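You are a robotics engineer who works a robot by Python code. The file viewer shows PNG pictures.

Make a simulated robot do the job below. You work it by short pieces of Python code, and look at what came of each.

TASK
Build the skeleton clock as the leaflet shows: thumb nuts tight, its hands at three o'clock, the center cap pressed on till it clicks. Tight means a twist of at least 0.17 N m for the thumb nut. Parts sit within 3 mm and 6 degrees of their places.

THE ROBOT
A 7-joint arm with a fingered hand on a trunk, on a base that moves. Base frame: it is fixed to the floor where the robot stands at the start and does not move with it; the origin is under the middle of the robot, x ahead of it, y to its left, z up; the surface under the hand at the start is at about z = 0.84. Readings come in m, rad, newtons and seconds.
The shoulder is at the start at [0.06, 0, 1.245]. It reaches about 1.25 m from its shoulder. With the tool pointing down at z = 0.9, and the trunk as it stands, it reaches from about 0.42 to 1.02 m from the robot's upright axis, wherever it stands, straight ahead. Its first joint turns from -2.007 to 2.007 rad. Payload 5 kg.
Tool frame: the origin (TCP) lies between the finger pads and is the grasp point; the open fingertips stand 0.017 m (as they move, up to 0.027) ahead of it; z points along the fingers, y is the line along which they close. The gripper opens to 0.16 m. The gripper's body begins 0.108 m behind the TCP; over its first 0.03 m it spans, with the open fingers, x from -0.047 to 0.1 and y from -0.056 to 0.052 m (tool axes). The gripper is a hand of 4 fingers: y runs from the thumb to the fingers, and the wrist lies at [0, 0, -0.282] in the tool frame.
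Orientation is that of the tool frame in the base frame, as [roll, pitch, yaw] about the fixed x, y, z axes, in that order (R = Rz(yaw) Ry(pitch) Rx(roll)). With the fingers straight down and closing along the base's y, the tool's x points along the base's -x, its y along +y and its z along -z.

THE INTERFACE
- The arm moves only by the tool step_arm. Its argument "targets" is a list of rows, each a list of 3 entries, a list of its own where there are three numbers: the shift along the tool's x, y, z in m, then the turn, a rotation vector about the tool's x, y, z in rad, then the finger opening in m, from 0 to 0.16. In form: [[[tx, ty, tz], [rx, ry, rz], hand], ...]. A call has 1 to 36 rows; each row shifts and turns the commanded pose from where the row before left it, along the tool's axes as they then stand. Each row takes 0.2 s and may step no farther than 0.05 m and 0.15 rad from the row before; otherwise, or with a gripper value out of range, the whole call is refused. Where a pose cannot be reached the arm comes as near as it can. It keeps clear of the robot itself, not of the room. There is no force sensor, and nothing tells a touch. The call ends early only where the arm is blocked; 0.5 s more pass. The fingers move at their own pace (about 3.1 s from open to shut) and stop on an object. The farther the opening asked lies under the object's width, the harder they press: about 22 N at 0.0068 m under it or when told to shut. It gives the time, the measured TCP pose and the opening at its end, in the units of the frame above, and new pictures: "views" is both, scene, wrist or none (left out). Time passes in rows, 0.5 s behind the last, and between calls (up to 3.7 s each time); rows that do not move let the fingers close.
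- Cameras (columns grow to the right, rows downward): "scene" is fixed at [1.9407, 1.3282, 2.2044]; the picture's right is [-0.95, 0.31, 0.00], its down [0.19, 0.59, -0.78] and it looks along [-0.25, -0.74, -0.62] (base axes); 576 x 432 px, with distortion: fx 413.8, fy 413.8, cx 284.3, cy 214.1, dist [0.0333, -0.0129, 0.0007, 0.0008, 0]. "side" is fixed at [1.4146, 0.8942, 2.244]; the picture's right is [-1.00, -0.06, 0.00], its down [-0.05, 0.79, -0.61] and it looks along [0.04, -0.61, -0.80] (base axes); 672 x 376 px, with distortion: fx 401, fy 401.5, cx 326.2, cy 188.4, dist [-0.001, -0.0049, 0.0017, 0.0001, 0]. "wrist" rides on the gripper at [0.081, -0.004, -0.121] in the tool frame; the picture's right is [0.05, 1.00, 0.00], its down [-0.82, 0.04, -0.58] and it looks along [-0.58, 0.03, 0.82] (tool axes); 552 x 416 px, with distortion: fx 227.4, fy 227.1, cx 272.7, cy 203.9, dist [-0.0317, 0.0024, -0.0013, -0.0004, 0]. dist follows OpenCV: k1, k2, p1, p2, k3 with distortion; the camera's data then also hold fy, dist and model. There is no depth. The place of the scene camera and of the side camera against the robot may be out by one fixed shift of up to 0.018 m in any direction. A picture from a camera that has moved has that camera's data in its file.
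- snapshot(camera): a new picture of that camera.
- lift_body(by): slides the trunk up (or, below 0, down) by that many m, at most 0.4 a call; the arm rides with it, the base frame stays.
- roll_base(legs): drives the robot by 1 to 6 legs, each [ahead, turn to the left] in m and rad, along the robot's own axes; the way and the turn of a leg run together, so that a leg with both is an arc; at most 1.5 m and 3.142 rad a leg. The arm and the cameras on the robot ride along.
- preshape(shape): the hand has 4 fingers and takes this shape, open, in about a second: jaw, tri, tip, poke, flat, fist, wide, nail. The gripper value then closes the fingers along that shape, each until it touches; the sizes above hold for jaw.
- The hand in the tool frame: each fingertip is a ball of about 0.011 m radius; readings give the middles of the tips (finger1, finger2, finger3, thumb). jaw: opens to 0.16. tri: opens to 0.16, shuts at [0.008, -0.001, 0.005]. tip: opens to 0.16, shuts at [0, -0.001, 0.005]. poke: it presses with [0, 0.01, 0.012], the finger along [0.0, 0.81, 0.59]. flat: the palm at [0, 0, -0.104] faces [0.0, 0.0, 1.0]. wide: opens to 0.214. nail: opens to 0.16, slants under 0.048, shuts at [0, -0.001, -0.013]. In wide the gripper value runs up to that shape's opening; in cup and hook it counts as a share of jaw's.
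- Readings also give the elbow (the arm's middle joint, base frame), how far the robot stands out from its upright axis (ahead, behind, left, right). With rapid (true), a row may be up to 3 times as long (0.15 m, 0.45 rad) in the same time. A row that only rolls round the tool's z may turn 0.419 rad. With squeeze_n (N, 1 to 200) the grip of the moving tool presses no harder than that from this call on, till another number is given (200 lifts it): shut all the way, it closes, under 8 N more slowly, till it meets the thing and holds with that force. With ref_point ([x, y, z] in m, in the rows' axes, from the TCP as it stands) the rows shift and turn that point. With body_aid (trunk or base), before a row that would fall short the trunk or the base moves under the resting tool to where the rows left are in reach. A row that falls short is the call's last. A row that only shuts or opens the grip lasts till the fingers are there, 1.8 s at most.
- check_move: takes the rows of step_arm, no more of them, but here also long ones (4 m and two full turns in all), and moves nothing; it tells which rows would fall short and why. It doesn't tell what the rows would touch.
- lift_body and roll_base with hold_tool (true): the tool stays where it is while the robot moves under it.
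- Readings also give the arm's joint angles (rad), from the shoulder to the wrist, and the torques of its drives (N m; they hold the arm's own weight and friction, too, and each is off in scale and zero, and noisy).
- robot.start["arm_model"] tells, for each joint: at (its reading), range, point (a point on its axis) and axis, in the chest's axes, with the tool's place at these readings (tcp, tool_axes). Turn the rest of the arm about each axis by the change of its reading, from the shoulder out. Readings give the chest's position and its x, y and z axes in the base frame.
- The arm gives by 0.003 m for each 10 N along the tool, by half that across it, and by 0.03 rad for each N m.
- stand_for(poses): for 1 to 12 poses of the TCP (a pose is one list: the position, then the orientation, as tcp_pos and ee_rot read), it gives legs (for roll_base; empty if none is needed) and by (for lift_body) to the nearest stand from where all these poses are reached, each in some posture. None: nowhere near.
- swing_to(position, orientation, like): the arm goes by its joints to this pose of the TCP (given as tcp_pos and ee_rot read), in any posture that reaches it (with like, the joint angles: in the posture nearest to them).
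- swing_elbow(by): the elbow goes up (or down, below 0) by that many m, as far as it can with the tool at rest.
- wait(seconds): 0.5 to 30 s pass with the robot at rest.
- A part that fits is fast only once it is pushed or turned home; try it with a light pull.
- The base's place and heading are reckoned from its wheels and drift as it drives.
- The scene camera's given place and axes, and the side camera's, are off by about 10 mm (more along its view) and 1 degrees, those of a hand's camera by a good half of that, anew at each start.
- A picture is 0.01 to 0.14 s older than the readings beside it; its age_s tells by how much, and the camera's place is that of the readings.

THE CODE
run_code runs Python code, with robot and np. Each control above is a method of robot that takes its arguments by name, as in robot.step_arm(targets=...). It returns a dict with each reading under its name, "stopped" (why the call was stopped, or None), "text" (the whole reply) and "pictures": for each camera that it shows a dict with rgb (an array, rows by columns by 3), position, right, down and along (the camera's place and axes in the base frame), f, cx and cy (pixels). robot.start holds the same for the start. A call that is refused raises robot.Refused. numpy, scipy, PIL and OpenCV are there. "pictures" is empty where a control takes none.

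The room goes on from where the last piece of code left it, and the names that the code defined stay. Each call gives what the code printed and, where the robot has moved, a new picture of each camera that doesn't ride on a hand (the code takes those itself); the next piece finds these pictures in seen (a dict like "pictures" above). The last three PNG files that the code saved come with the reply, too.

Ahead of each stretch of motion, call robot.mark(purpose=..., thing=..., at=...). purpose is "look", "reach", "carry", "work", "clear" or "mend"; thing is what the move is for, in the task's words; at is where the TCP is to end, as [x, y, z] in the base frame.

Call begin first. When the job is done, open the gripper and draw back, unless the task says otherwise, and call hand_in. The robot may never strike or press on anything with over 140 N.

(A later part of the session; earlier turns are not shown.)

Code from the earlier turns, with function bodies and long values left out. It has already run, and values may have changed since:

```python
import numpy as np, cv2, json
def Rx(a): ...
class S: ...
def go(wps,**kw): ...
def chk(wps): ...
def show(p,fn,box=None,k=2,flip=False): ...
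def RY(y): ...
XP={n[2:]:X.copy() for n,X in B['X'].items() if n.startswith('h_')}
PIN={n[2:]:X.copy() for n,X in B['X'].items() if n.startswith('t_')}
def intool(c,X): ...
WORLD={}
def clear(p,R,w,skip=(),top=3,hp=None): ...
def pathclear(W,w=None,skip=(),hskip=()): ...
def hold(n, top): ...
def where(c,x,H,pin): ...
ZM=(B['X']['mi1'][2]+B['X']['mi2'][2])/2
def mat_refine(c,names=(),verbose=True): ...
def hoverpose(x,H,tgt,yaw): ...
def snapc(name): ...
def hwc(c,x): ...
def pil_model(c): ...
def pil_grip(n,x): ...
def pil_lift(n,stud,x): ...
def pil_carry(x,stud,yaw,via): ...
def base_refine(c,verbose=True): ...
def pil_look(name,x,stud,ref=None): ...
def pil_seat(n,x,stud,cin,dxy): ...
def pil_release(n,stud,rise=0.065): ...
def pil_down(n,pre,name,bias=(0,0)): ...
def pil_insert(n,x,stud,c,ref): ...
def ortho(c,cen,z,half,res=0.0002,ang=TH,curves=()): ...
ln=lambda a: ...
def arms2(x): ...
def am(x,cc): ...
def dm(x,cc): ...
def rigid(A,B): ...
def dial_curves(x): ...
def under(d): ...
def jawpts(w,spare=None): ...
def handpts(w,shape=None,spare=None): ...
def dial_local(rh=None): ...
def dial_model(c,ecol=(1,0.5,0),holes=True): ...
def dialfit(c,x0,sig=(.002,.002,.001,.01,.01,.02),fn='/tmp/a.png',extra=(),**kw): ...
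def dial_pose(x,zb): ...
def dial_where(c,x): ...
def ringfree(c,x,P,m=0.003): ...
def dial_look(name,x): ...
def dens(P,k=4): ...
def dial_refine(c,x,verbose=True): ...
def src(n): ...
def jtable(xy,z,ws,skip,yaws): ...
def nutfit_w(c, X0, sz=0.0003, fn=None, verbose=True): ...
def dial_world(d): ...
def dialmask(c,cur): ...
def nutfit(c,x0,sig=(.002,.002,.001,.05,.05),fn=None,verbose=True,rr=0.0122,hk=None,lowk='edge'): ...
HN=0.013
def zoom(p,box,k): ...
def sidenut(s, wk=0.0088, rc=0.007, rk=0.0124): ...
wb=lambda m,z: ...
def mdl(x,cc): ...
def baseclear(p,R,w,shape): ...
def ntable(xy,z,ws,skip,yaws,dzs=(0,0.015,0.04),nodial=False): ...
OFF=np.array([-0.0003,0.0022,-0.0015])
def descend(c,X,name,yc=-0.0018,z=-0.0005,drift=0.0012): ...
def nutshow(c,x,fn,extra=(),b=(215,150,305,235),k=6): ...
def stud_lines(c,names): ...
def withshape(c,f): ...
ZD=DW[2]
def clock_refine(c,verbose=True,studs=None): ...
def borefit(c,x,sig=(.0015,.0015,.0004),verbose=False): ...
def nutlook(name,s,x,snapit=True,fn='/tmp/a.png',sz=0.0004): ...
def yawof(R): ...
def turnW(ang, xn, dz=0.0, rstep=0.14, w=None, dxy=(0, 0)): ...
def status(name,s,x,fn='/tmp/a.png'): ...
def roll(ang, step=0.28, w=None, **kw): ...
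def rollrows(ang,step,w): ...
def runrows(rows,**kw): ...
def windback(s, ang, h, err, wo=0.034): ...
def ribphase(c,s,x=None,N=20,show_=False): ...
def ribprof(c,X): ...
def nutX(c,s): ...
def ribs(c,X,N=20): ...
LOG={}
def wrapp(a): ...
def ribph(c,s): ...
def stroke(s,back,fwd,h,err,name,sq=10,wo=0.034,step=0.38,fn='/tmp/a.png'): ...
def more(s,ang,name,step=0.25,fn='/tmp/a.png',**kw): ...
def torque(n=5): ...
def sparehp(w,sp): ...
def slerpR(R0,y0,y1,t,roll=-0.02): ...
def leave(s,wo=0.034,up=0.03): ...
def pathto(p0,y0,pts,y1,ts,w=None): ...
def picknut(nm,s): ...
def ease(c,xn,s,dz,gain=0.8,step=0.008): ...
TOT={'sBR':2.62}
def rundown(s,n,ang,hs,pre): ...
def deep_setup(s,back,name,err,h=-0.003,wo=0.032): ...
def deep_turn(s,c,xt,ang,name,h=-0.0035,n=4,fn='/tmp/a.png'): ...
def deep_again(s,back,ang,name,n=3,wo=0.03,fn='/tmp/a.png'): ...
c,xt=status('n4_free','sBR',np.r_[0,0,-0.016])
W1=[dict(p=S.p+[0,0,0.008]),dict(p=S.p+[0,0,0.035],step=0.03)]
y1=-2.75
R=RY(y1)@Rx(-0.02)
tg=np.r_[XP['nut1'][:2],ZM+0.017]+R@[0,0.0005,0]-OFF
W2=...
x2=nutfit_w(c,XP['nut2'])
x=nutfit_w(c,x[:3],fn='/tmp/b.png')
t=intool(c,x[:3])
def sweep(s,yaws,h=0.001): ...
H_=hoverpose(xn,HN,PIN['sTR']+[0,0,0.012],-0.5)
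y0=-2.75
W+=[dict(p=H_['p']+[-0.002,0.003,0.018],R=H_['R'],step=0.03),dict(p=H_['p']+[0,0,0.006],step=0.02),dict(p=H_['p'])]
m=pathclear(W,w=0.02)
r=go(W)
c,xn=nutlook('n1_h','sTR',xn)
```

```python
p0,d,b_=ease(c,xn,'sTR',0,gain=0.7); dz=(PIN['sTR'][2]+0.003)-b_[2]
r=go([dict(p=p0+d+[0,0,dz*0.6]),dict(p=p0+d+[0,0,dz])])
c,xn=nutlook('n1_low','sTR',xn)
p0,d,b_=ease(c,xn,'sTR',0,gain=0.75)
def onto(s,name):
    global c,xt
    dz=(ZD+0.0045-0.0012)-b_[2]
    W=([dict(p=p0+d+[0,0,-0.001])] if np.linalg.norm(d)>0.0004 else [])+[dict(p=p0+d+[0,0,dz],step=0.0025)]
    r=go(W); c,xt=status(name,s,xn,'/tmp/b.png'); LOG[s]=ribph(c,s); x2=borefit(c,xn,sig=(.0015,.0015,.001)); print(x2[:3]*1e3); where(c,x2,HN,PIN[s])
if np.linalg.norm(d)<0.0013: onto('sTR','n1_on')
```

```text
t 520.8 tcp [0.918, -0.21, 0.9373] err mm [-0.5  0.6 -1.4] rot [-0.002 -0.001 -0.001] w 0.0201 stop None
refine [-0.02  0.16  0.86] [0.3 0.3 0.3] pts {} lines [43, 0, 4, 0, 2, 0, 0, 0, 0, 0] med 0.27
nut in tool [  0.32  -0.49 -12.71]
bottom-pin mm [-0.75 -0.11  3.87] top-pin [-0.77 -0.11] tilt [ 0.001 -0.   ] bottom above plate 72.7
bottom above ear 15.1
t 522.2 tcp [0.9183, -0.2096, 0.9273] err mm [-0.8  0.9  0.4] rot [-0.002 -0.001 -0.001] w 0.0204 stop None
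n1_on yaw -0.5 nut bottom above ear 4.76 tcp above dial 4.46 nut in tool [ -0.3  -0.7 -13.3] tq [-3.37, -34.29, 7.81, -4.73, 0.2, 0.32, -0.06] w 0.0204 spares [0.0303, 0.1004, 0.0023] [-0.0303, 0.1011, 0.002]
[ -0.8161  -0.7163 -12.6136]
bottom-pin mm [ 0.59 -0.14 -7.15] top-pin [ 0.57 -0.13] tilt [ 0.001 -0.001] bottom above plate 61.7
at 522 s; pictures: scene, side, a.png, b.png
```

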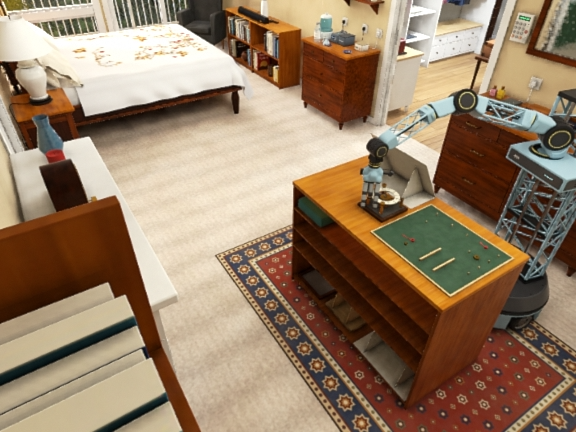

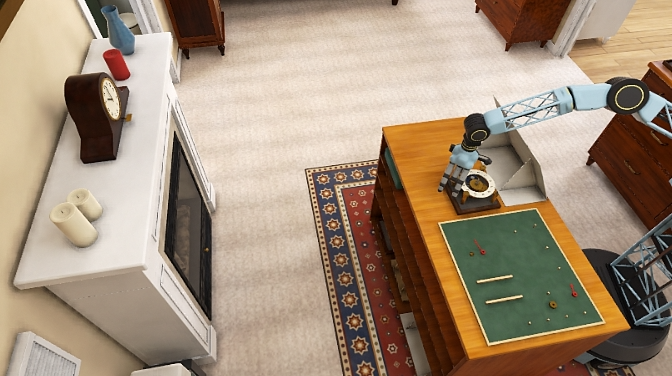

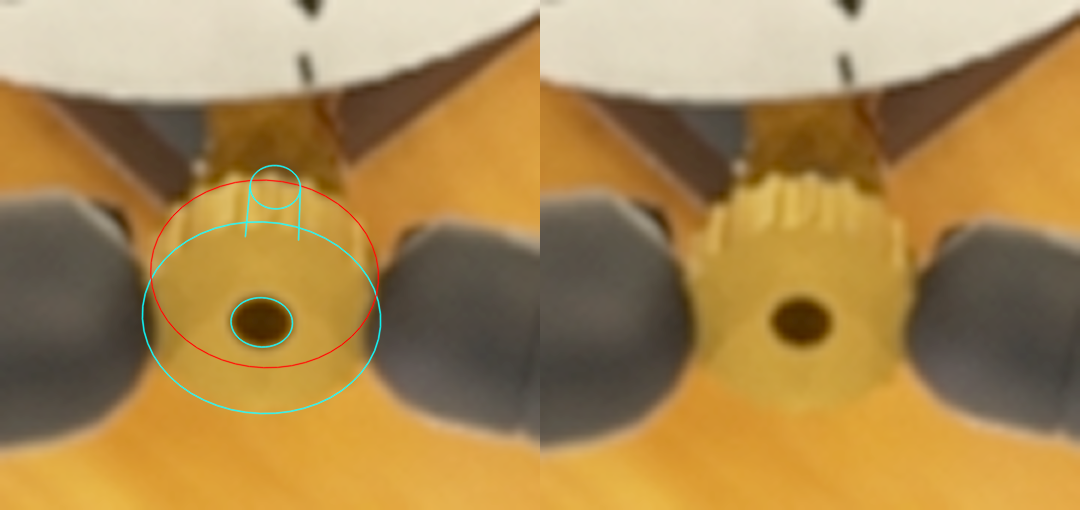

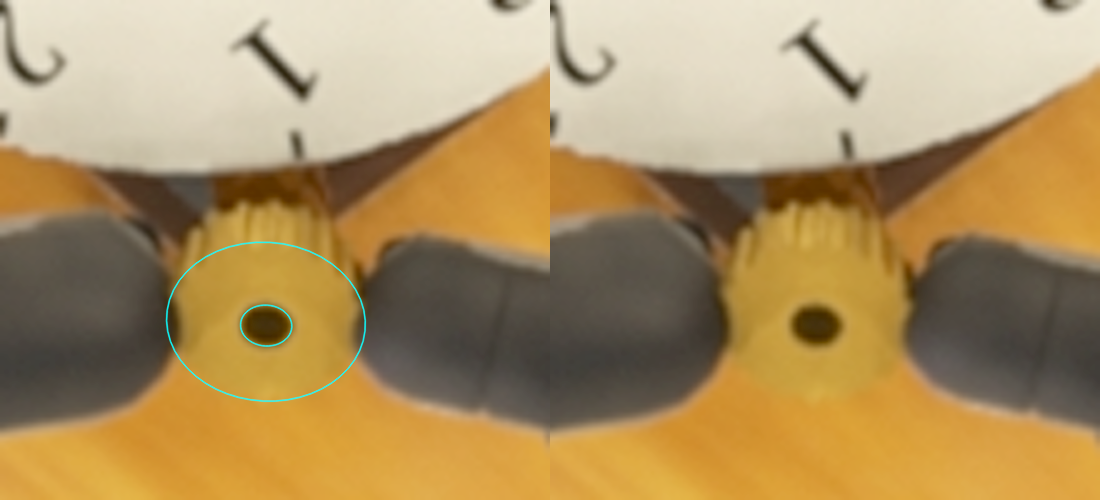

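```python
robot.mark(purpose='work',thing='thumb nut (screw on, far right)',at=[float(PIN['sTR'][0]),float(PIN['sTR'][1]),float(ZD+0.002)])
r=roll(3.1,0.24,squeeze_n=10); TOT['sTR']=3.1
c,xt=status('n1_t1','sTR',xn); ph=ribph(c,'sTR'); print('slip',wrapp(ph-LOG['sTR'])); LOG['sTR']=ph
e=c['T'][0]-S.p; print('true-cmd',np.round(e*1e3,1))
ERR=np.array([-0.0012,0.0008,-0.0012])
if r['width']>0.017 and np.hypot(*xt[:2])<0.002: rundown('sTR',3,3.1,[0.0026]*3,'n1_s')
```

```text
t 525.2 tcp [0.9177, -0.2104, 0.926] err mm [-1.4  0.1 -0.9] rot [-0.001 -0.001 -0.003] w 0.0187 stop None
n1_t1 yaw 2.68 nut bottom above ear 3.36 tcp above dial 1.98 nut in tool [ -0.9   0.1 -14.4] tq [-4.0, -36.26, 2.21, -6.84, 0.62, -0.75, -0.02] w 0.0187 spares [0.0304, 0.095, 0.0052] [-0.0294, 0.095, 0.0042]
slip 0.15223445638486888
true-cmd [-1.1  0.6 -2.1]
t 532.2 tcp [0.9171, -0.2112, 0.9235] err mm [-1.1 -0.8 -3.1] rot [ 0.001  0.006 -0.006] w 0.0187 stop None
n1_s0 yaw 2.68 nut bottom above ear 2.73 tcp above dial 0.4 nut in tool [ -0.9  -0.3 -15.3] tq [-4.78, -37.66, 0.94, -6.95, 0.27, -0.56, 0.0] w 0.0187 spares [0.0297, 0.0983, 0.0034] [-0.0301, 0.1076, -0.0022]
slip mod 0.314: 0.026
  total 6.2 true-cmd [-0.6  0.4 -3.4]
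t 538.8 tcp [0.917, -0.2094, 0.924] err mm [-1.2  1.  -2.6] rot [ 0.003  0.003 -0.005] w 0.0195 stop None
n1_s1 yaw 2.68 nut bottom above ear 2.21 tcp above dial 0.1 nut in tool [ -0.4   0.1 -15.1] tq [-5.28, -39.14, 1.05, -8.08, 0.37, -0.97, 0.12] w 0.0195 spares [0.0305, 0.0947, 0.004] [-0.0297, 0.0958, 0.005]
slip mod 0.314: 0.019
  total 9.3 true-cmd [-0.8  1.  -3.7]
pause
at 539 s; pictures: scene, side, a.png, b.png
```

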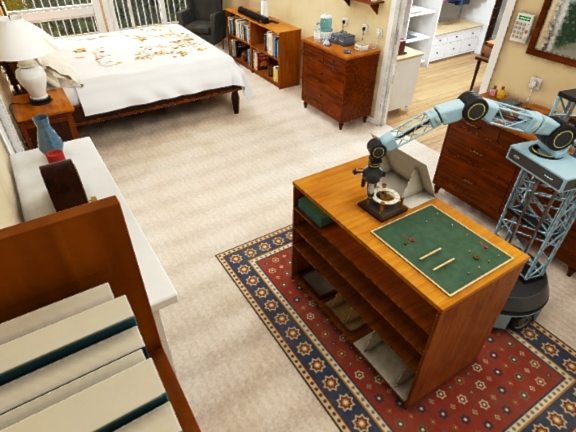

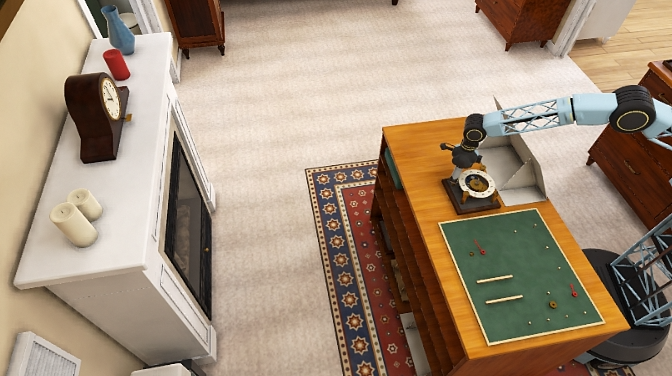

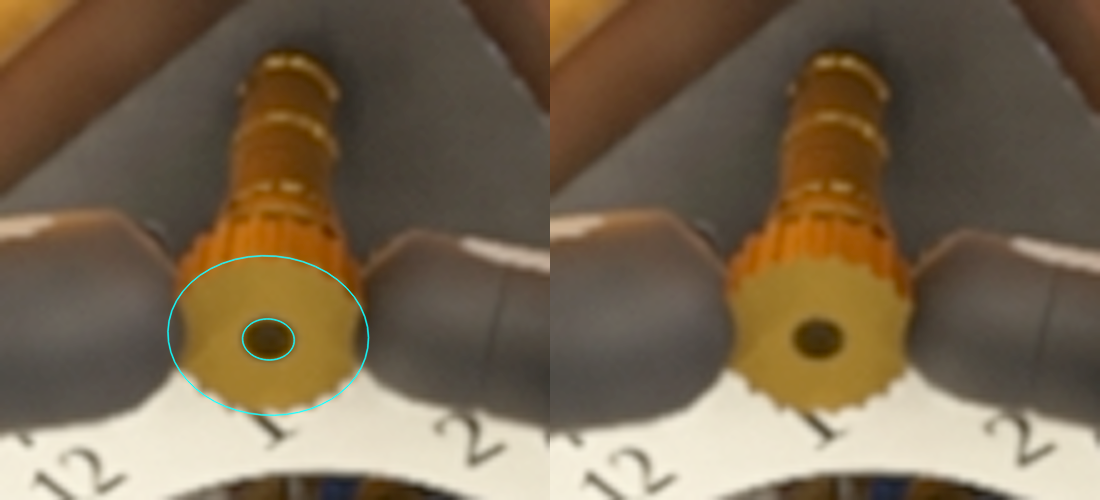

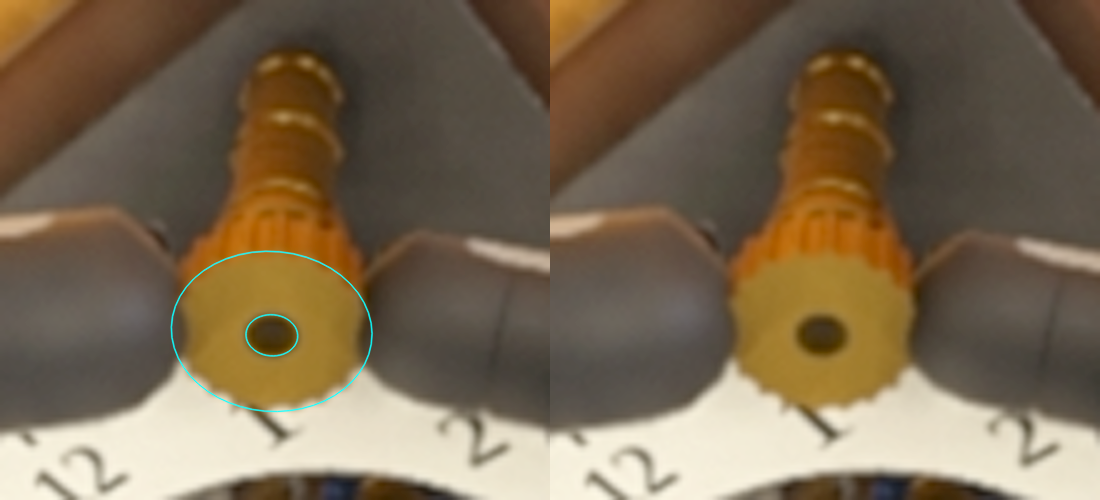

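```python
ERR=np.array([-0.0012,0.0008,-0.0021])
def rundown(s,n,ang,hs,pre,lo=0.0003,seat=0.0):
    for i in range(n):
        c=stroke(s,ang,ang,hs[i],ERR,f'{pre}{i}',sq=10,wo=0.033,step=0.41,fn=f'/tmp/{"abc"[i%3]}.png'); TOT[s]+=ang
        X=nutX(c,s); t=intool(c,X); hd=c['T'][0][2]-ZD; print('  total',round(TOT[s],1),'true-cmd',np.round((c['T'][0]-S.p)*1e3,1))
        if S.last['stopped'] or S.last['width']<0.016 or np.hypot(*t[:2])>0.0025 or hd<lo or X[2]-HN-ZD<seat: print('pause'); break
rundown('sTR',5,3.1,[0.0026,0.0026,0.0024,0.0022,0.002],'n1_u',lo=0.0,seat=-0.0002)
```

```text
t 546.0 tcp [0.9184, -0.2109, 0.9249] err mm [ 0.2 -0.5 -2.6] rot [ 0.    -0.001 -0.002] w 0.0189 stop None
n1_u0 yaw 2.68 nut bottom above ear 2.03 tcp above dial 1.86 nut in tool [ -0.9  -0.1 -13.2] tq [-3.36, -38.03, 0.93, -6.81, 0.3, -0.47, -0.01] w 0.0189 spares [0.0293, 0.0964, 0.0033] [-0.03, 0.0963, 0.0032]
slip mod 0.314: -0.025
  total 12.4 true-cmd [-0.4  0.4 -2.8]
t 552.8 tcp [0.9171, -0.2098, 0.9255] err mm [-1.1  0.6 -2. ] rot [ 0.005 -0.002 -0.008] w 0.0198 stop None
n1_u1 yaw 2.68 nut bottom above ear 1.51 tcp above dial 1.35 nut in tool [ -0.5   0.4 -13.2] tq [-5.47, -37.61, 0.68, -6.82, 0.28, -0.3, 0.02] w 0.0198 spares [0.0295, 0.0991, 0.0028] [-0.0297, 0.0943, 0.0047]
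slip mod 0.314: -0.014
  total 15.5 true-cmd [-0.5  1.1 -3.4]
t 559.5 tcp [0.9163, -0.2102, 0.925] err mm [-1.9  0.2 -2.5] rot [ 0.006 -0.001 -0.007] w 0.0197 stop None
n1_u2 yaw 2.68 nut bottom above ear 1.14 tcp above dial 1.81 nut in tool [ -0.1  -0.4 -12.3] tq [-4.43, -37.67, 0.46, -6.63, 0.34, 0.05, 0.04] w 0.0197 spares [0.0296, 0.0956, 0.0038] [-0.0297, 0.0948, 0.0046]
slip mod 0.314: -0.023
  total 18.6 true-cmd [-0.9  0.6 -2.9]
t 566.5 tcp [0.9172, -0.2106, 0.9232] err mm [-1.  -0.2 -3.9] rot [-0.    -0.002 -0.011] w 0.0199 stop None
n1_u3 yaw 2.67 nut bottom above ear 1.11 tcp above dial 1.06 nut in tool [ -0.2  -0.3 -13. ] tq [-6.06, -37.4, 0.97, -7.01, 0.41, -0.44, -0.02] w 0.0199 spares [0.0302, 0.0959, 0.0034] [-0.0297, 0.0948, 0.0046]
slip mod 0.314: -0.024
  total 21.7 true-cmd [-0.6  0.5 -3.2]
t 573.2 tcp [0.916, -0.2111, 0.925] err mm [-2.2 -0.7 -2.1] rot [-0.001  0.002 -0.003] w 0.0196 stop None
n1_u4 yaw 2.68 nut bottom above ear 0.59 tcp above dial 1.58 nut in tool [  0.   -0.5 -12. ] tq [-3.33, -36.54, 0.45, -5.98, 0.1, 0.11, 0.16] w 0.0196 spares [0.03, 0.094, 0.004] [-0.0299, 0.0995, 0.0031]
slip mod 0.314: -0.031
  total 24.8 true-cmd [-0.9  0.3 -2.7]
at 573 s; pictures: scene, side, c.png, a.png, b.png
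```

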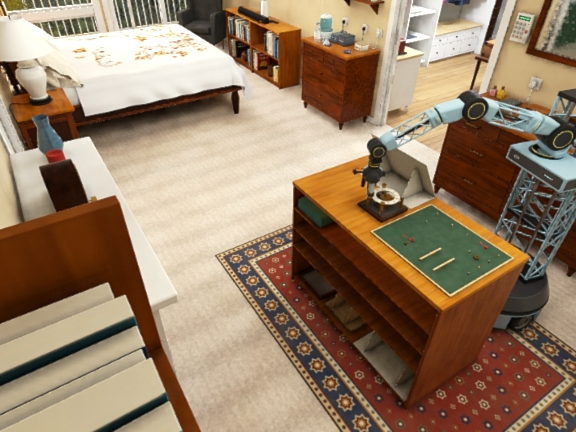

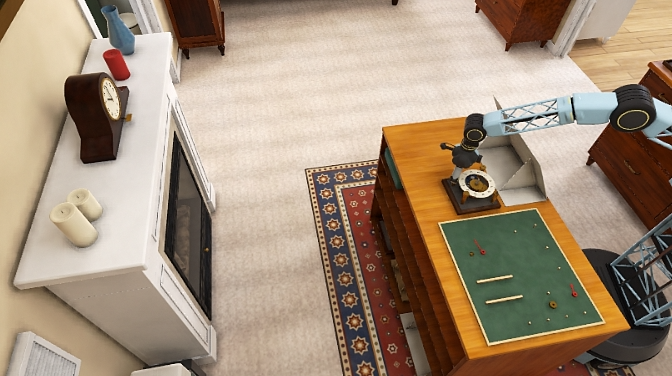

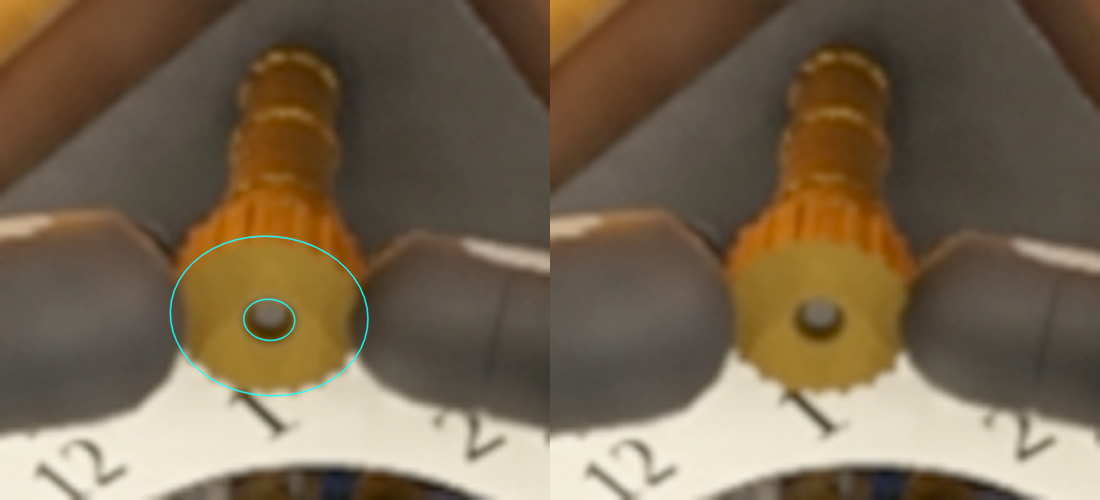

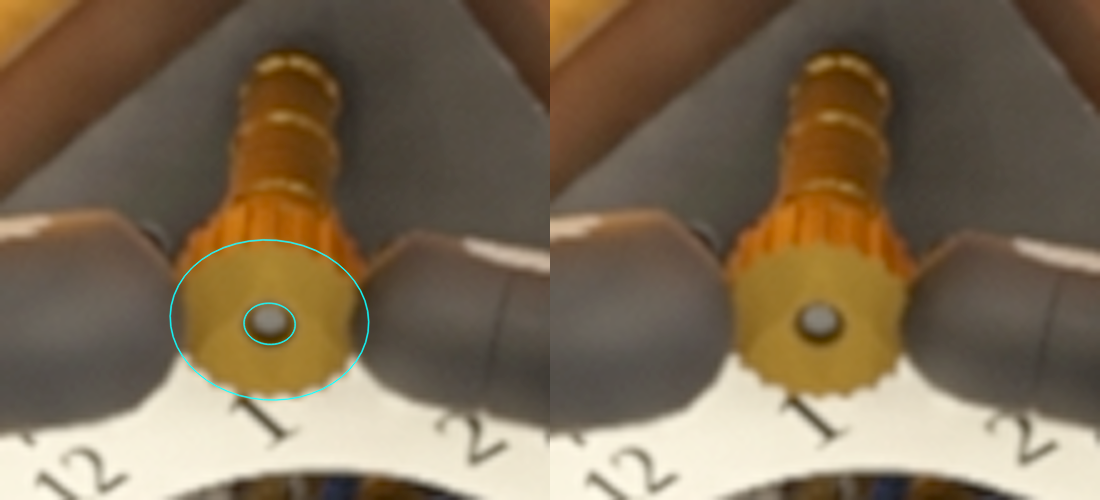

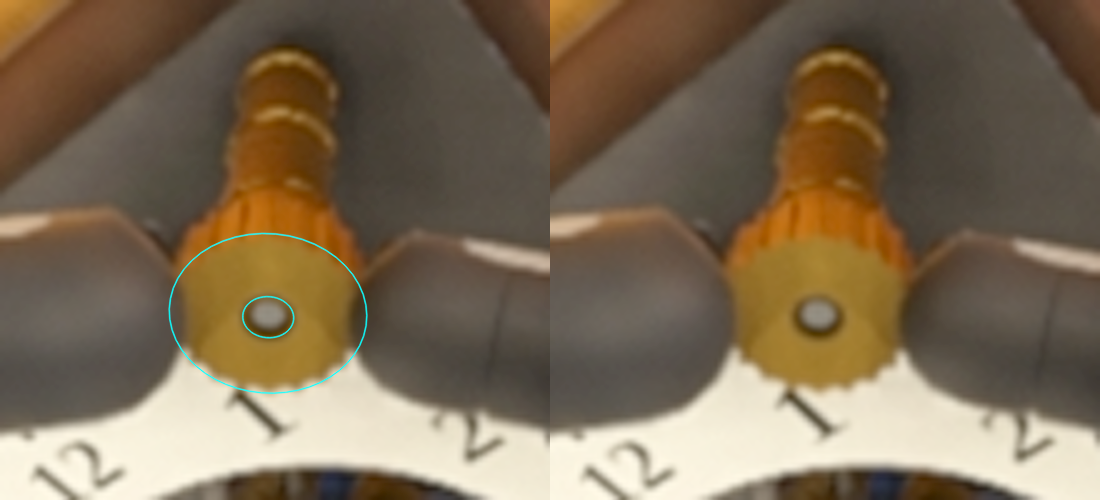

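```python
c=stroke('sTR',2.1,2.1,0.0018,ERR,'n1_v0',sq=14,wo=0.033,step=0.3); TOT['sTR']+=2.1; torque(2)
```

```text
t 579.0 tcp [0.917, -0.21, 0.9259] err mm [-1.2  0.4 -0.8] rot [ 0.001 -0.001 -0.002] w 0.0192 stop None
n1_v0 yaw 2.68 nut bottom above ear 0.94 tcp above dial 2.59 nut in tool [ -0.   -0.1 -11.3] tq [-3.97, -34.85, 1.19, -6.01, 0.48, 0.06, -0.04] w 0.0192 spares [0.0302, 0.0959, 0.0038] [-0.0308, 0.0938, 0.0045]
slip mod 0.314: 0.04
twist 0.027 +- 0.038 [-0.04, 0.09, 0.06] w 0.0191
at 580 s; pictures: scene, side, a.png
```

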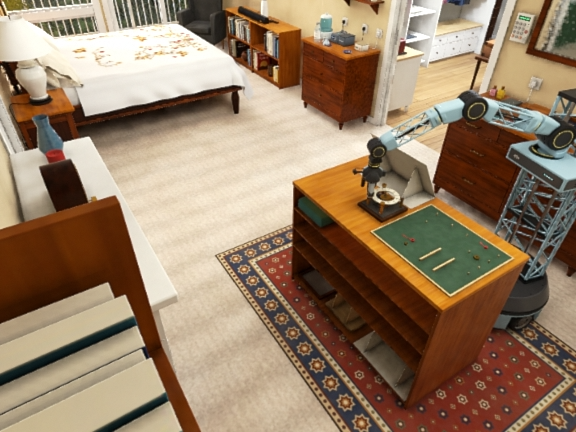

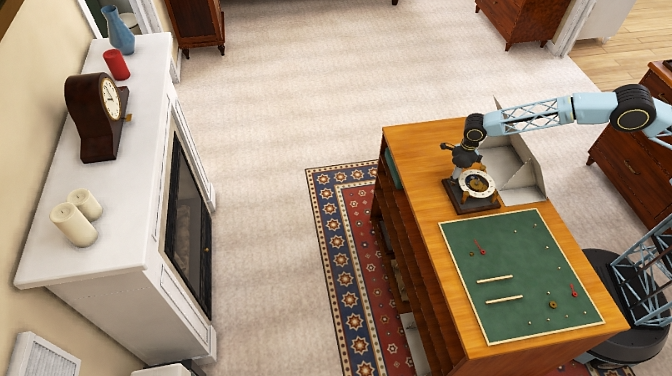

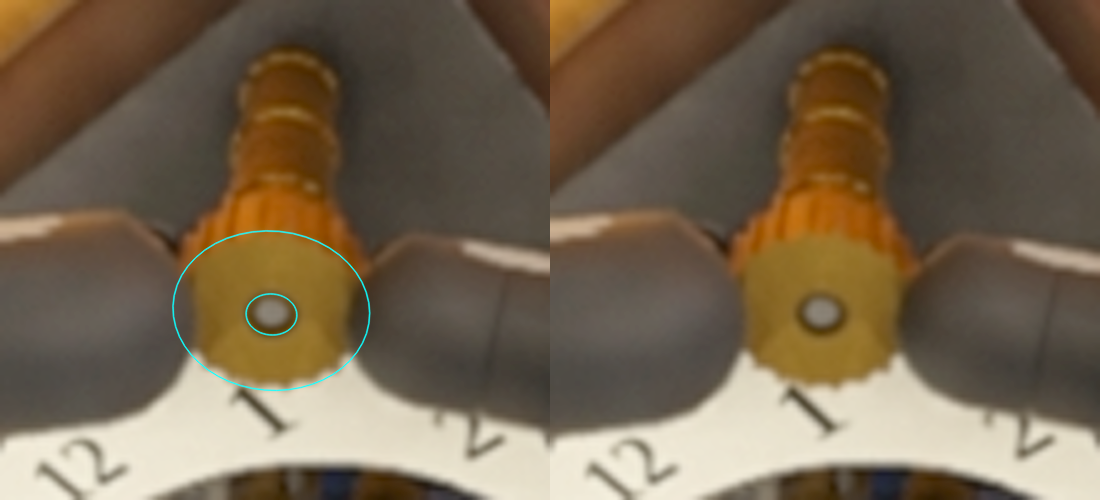

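```python
c,xt=deep_setup('sTR',0.38,'n1_b',np.array([-0.001,0.0006,-0.0015]),wo=0.030)
```

```text
t 582.1 tcp [0.9178, -0.2078, 0.9194] err mm [-0.2  2.4 -1.9] rot [-0.003  0.     0.   ] w 0.03 stop None
n1_b yaw 3.06 nut bottom above ear -0.56 tcp above dial -4.08 nut in tool [ -1.1   1.9 -16.5] tq [-2.2, -37.61, -0.11, -6.32, -0.28, -0.25, 0.05] w 0.03 spares [0.0303, 0.1241, -0.0147] [-0.0314, 0.1229, -0.0138]
moved 0.026
at 582 s; pictures: scene, side, a.png
```

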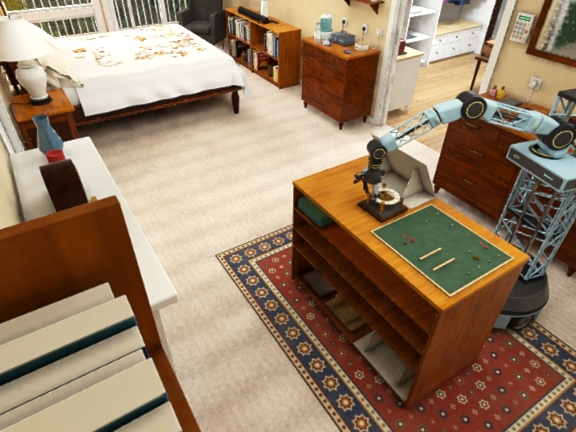

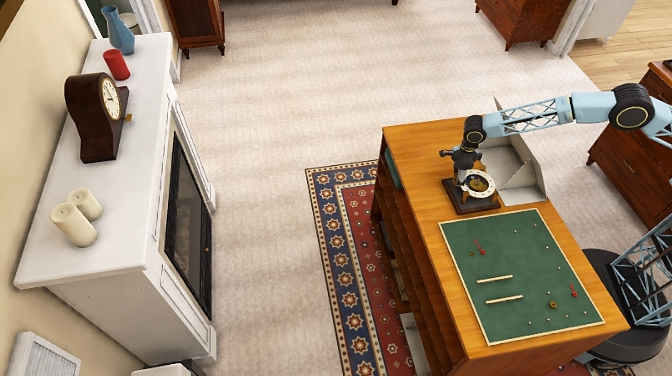

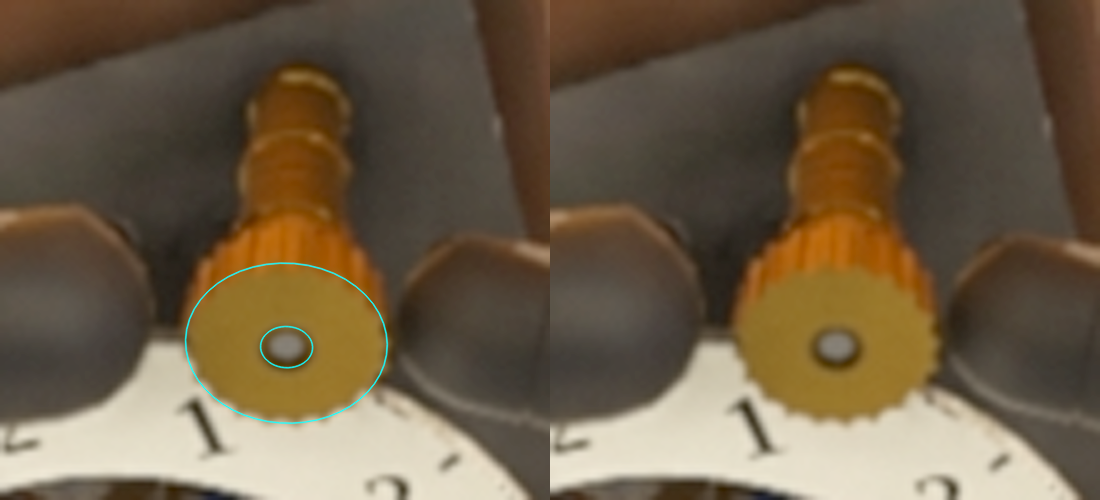

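```python
def deep_turn(s,c,xt,ang,name,h=-0.0035,n=4,fn='/tmp/a.png'):
    d=[0.8*(xt[0]-0.0002),0.8*(xt[1]+0.0003),0.9*(c['T'][0][2]-ZD-h)]
    r=runrows([[[float(v) for v in d],[0,0,0],0.028]]+[[[0,0,0],[0,0,0],0.0]]*2+rollrows(ang,0.08,0.0),squeeze_n=200)
    c,xt=status(name,s,np.r_[0,0,-0.016],fn); ph=ribph(c,s); print('slip',round(wrapp(ph-LOG[s]),3),r['fingertips']); LOG[s]=ph
    return torque(n)
def deep_again(s,back,ang,name,n=3,wo=0.03,fn='/tmp/a.png'):
    rows=[[[0,0,0],[0,0,0],wo]]+rollrows(-back,0.25,wo)+[[[0,0,0],[0,0,0],0.0]]*2+rollrows(ang,0.08,0.0)
    r=runrows(rows,squeeze_n=200)
    c,xt=status(name,s,np.r_[0,0,-0.016],fn); ph=ribph(c,s); print('slip',round(wrapp(ph-(LOG[s]-back)),3),r['fingertips']); LOG[s]=ph
    return torque(n)
xt[0]=-0.0005
tq=deep_turn('sTR',c,xt,0.42,'n1_d1',h=-0.0038,n=3)
```

```text
t 584.9 tcp [0.9161, -0.2094, 0.9197] err mm [-1.2  2.6 -1.8] rot [ 0.002 -0.001  0.004] w 0.0189 stop None
n1_d1 yaw 2.65 nut bottom above ear 0.46 tcp above dial -4.11 nut in tool [  0.4  -0.4 -17.6] tq [-1.44, -37.12, -2.45, -6.76, -0.3, -0.4, 0.12] w 0.0189 spares [0.031, 0.0964, 0.0035] [-0.0308, 0.1022, 0.002]
slip -0.005 [[0.031, 0.0964, 0.0035], [0.0006, 0.0184, -0.013], [-0.0308, 0.1022, 0.002], [0.0007, -0.0223, -0.0151]]
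twist 0.19 +- 0.032 [0.12, 0.17, 0.27, 0.24] w 0.0189
at 586 s; pictures: scene, side, a.png
```

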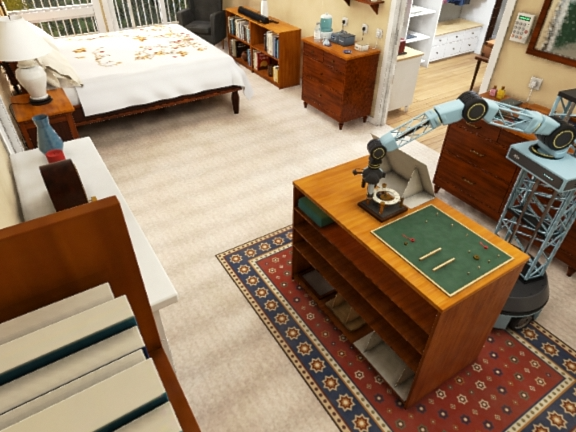

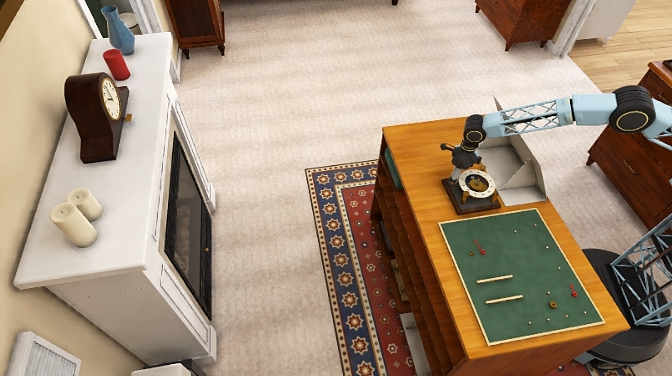

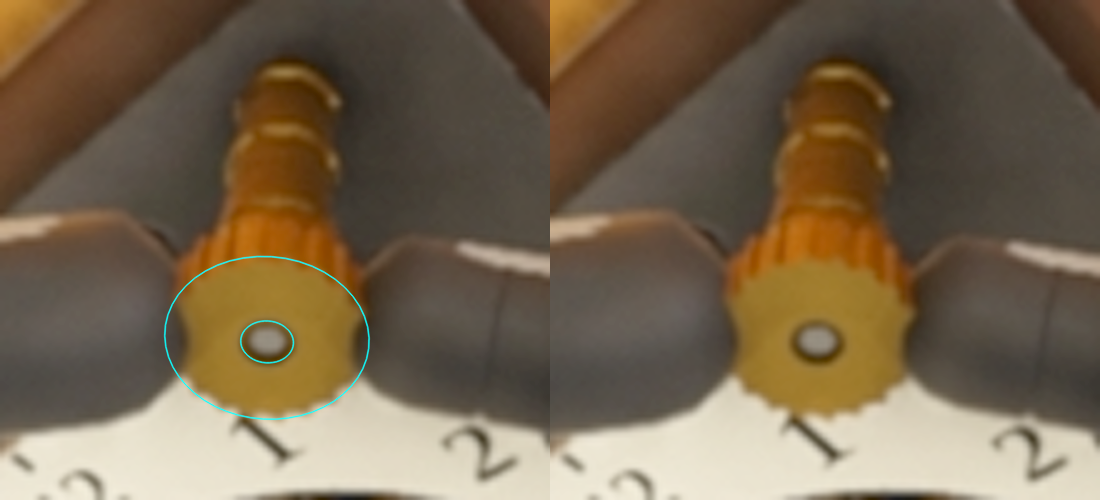

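```python
tq=deep_again('sTR',0.36,0.28,'n1_d2',n=4)
```

```text
t 590.5 tcp [0.9145, -0.2096, 0.9189] err mm [-2.8  2.4 -2.6] rot [ 0.005 -0.001  0.   ] w 0.0189 stop None
n1_d2 yaw 2.72 nut bottom above ear -0.28 tcp above dial -4.6 nut in tool [  1.1  -0.5 -17.3] tq [-3.28, -36.96, -0.03, -7.51, 0.06, -0.71, 0.12] w 0.0189 spares [0.0302, 0.1027, 0.0022] [-0.0299, 0.094, 0.0047]
slip -0.044 [[0.0302, 0.1027, 0.0022], [-0.0003, 0.018, -0.0128], [-0.0299, 0.094, 0.0047], [0.0002, -0.0227, -0.0157]]
twist 0.156 +- 0.029 [0.12, 0.14, 0.11, 0.23, 0.23] w 0.0189
at 593 s; pictures: scene, side, a.png
```

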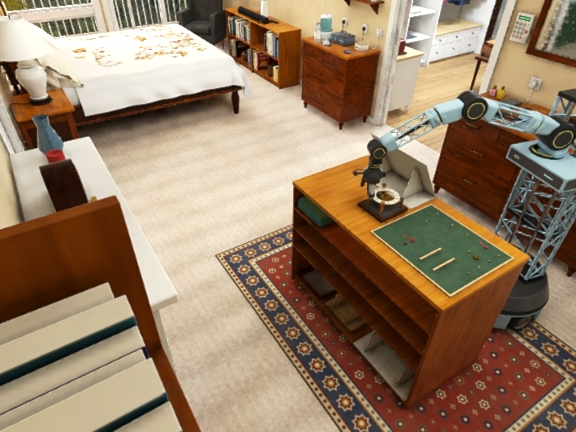

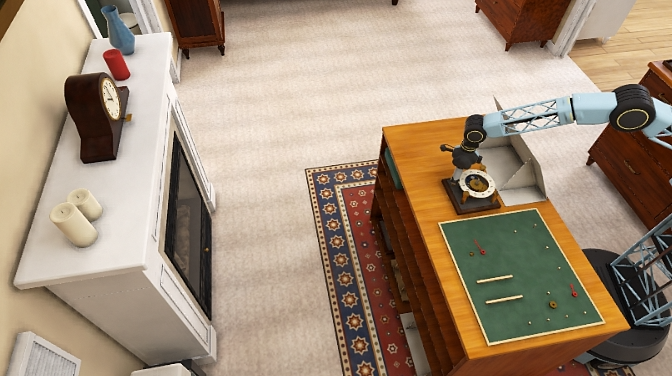

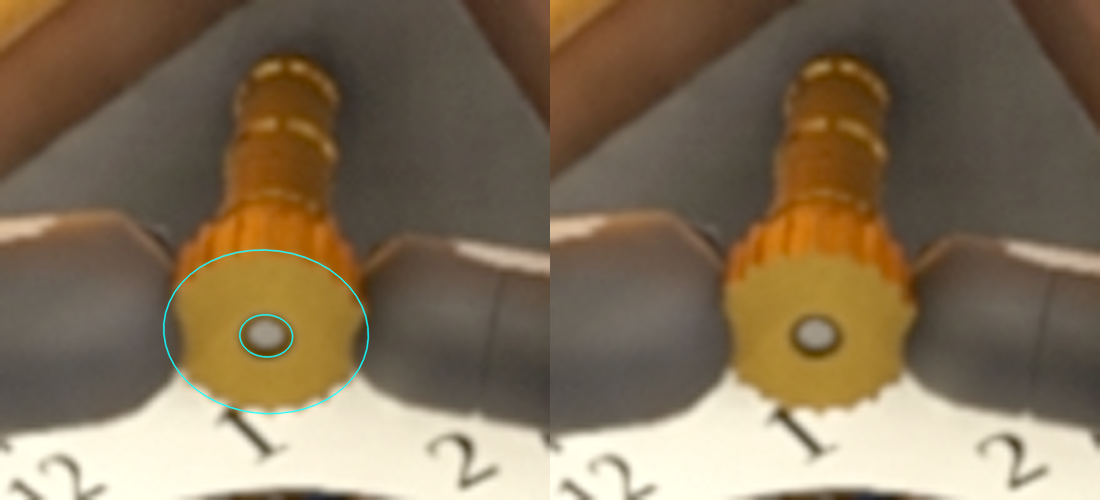

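```python
def deep_more(s,ang,name,n=4,fn='/tmp/a.png'):
    r=runrows(rollrows(ang,0.045,0.0))
    c,xt=status(name,s,np.r_[0,0,-0.016],fn); ph=ribph(c,s); print('slip',round(wrapp(ph-LOG[s]),3),r['fingertips']); LOG[s]=ph
    return torque(n)
print(yawof(S.R)-2*np.pi)
tq=deep_more('sTR',0.12,'n1_d3')
```

```text
-3.559977588039116
t 593.4 tcp [0.9163, -0.2115, 0.9195] err mm [-1.   0.5 -2. ] rot [ 0.002 -0.001  0.006] w 0.0185 stop None
n1_d3 yaw 2.61 nut bottom above ear -0.12 tcp above dial -4.32 nut in tool [  0.   -0.5 -17.2] tq [-3.59, -37.38, -0.22, -6.59, 0.2, -0.18, -0.25] w 0.0185 spares [0.0302, 0.1027, 0.0022] [-0.0299, 0.094, 0.0047]
slip 0.12 [[0.0302, 0.1027, 0.0022], [-0.0006, 0.018, -0.0121], [-0.0299, 0.094, 0.0047], [0.0002, -0.0227, -0.0157]]
twist 0.124 +- 0.029 [-0.25, 0.24, 0.25, 0.25, 0.18] w 0.0185
at 595 s; pictures: scene, side, a.png
```

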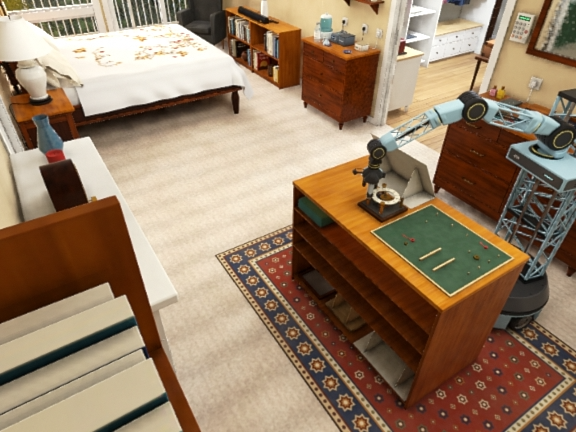

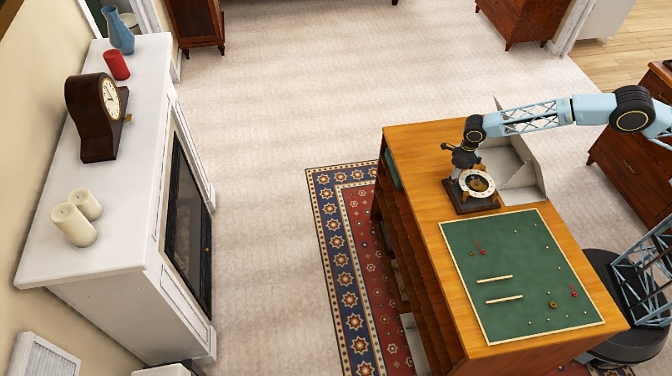

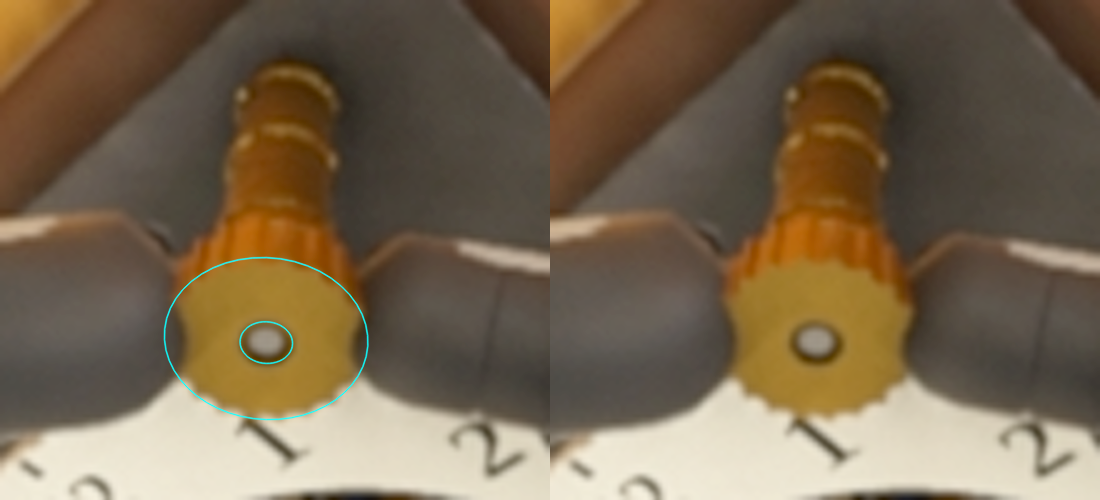

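```python
v=[0.24,0.25,0.25,0.18]
for i in range(6): r=robot.wait(seconds=0.5); S.last=r; v.append(r['joint torques'][6])
print(v,np.mean(v),np.std(v,ddof=1)/np.sqrt(len(v)))
```

```text
[0.24, 0.25, 0.25, 0.18, 0.19, 0.24, 0.23, 0.23, 0.24, 0.24] 0.229 0.007666666666666666
at 598 s; pictures: scene, side
```

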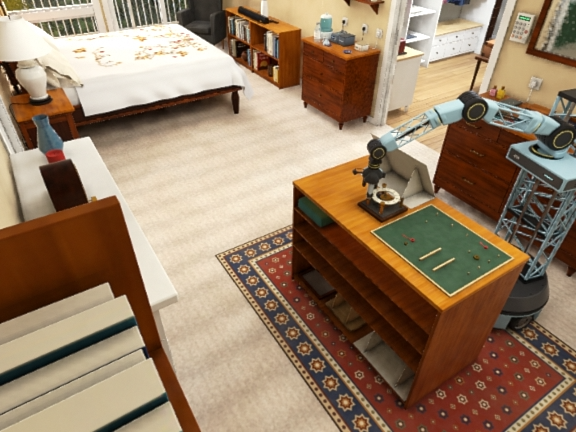

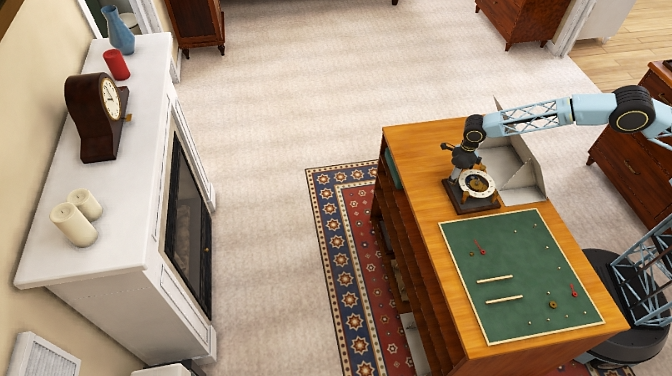

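```python
W1=leave('sTR',wo=0.033)
r=go(W1[:1]); torque(5)
print('nut2'); ntable(XP['nut2'][:2],ZM,(0.02,0.035),['nut2'],np.arange(-0.85,-1.2,-0.04)); ntable(XP['nut2'][:2],ZM,(0.02,0.035),['nut2'],np.arange(-1.7,-4.9,-0.1))
sweep('sBL',[-0.2,-0.3,-0.35,-0.4,-0.5,-0.6,-0.7,-0.75,-0.8,-0.9])
```

```text
t 600.1 tcp [0.9182, -0.2097, 0.9186] err mm [ 0.9  2.3 -2.9] rot [ 0.003 -0.002  0.002] w 0.0338 stop None
twist 0.057 +- 0.027 [0.01, 0.07, 0.09, 0.05, 0.1, 0.08] w 0.0338
nut2
-0.8:5(pil4) -0.9:9(pil4) -0.9:12(pil3) -1.0:14(pil3) -1.0:9(pil4) -1.1:5(pil4) -1.1:0(pil4) -1.1:-3(pil4) -1.2:-6(pil4)
-1.7:-4(icks) -1.8:5(icks) -1.9:-3(icks) -2.0:-6(icks) -2.1:-15(icks) -2.2:-12(icks) -2.3:-6(pil2) -2.4:-7(pil2) -2.5:-6(pil2) -2.6:-3(pil2) -2.7:1(pil2) -2.8:-1(_esc) -2.9:-4(_esc) -3.0:-5(_esc) -3.1:-6(_esc) -3.2:-5(_esc) -3.3:-2(_esc) -3.4:1(_esc) -3.5:-0(pil3) -3.6:-2(pil3) -3.7:-5(hptr) -3.8:-9(hptr) -3.9:-12(hand) -4.0:-10(hand) -4.1:-4(hand) -4.2:-2(hptr) -4.3:-9(hptr) -4.4:-10(hptr) -4.5:-10(hand) -4.6:-12(hand) -4.7:-8(pil1) -4.8:2(pil1)
-0.20:18(leaflet,cam) -0.30:25(leaflet,cam) -0.35:29(leaflet,cam) -0.40:33(leaflet,cam) -0.50:30(dial,f30) -0.60:23(dial,f30) -0.70:16(dial,f30) -0.75:12(dial,f30) -0.80:9(dial,f30) -0.90:1(dial,f30)
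at 603 s; pictures: scene, side
```

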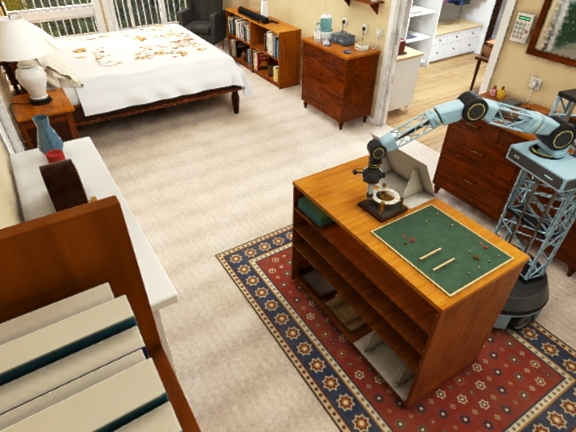

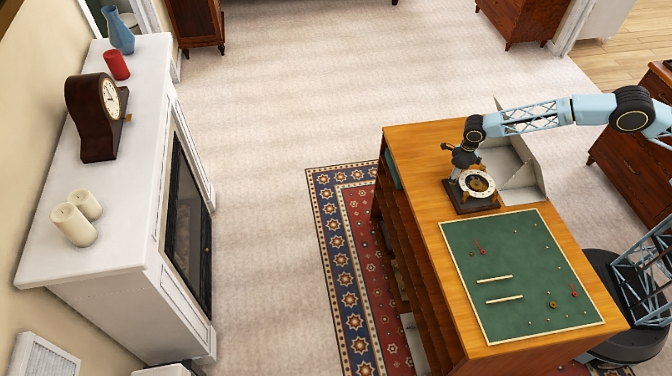

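```python
robot.mark(purpose='work',thing='thumb nut (tighten, far right)',at=[float(PIN['sTR'][0]),float(PIN['sTR'][1]),float(ZD-0.003)])
WORLD.pop('snut_sTR')
c,xt=status('n1_free','sTR',np.r_[0,0,-0.016]); ph=ribph(c,'sTR'); print('spring-back',round(wrapp(ph-LOG['sTR']),3)); LOG['sTR']=ph
r=runrows([[[0,0,-0.0004],[0,0,-0.14],0.030]]*3)
c,xt=status('n1_b2','sTR',np.r_[0,0,-0.016]); ph=ribph(c,'sTR'); print('moved',round(wrapp(ph-(LOG['sTR']-0.42)),3)); LOG['sTR']=ph
```

```text
n1_free yaw 2.61 nut bottom above ear -0.15 tcp above dial -4.4 nut in tool [  0.    0.3 -17.2] tq [-1.82, -37.33, -1.93, -6.41, -0.29, -0.03, 0.08] w 0.0338 spares [0.0305, 0.1248, -0.0148] [-0.0298, 0.1252, -0.015]
spring-back 0.01
t 603.9 tcp [0.9168, -0.2096, 0.9195] err mm [-0.5  2.4 -3.2] rot [ 0.002 -0.     0.001] w 0.0299 stop None
n1_b2 yaw 3.02 nut bottom above ear -0.6 tcp above dial -3.12 nut in tool [ -0.2  -0.7 -15.5] tq [-1.85, -36.95, -0.11, -7.23, -0.18, -0.03, 0.04] w 0.0299 spares [0.0297, 0.1243, -0.0142] [-0.0298, 0.1252, -0.015]
moved 0.002
at 604 s; pictures: scene, side, a.png
```

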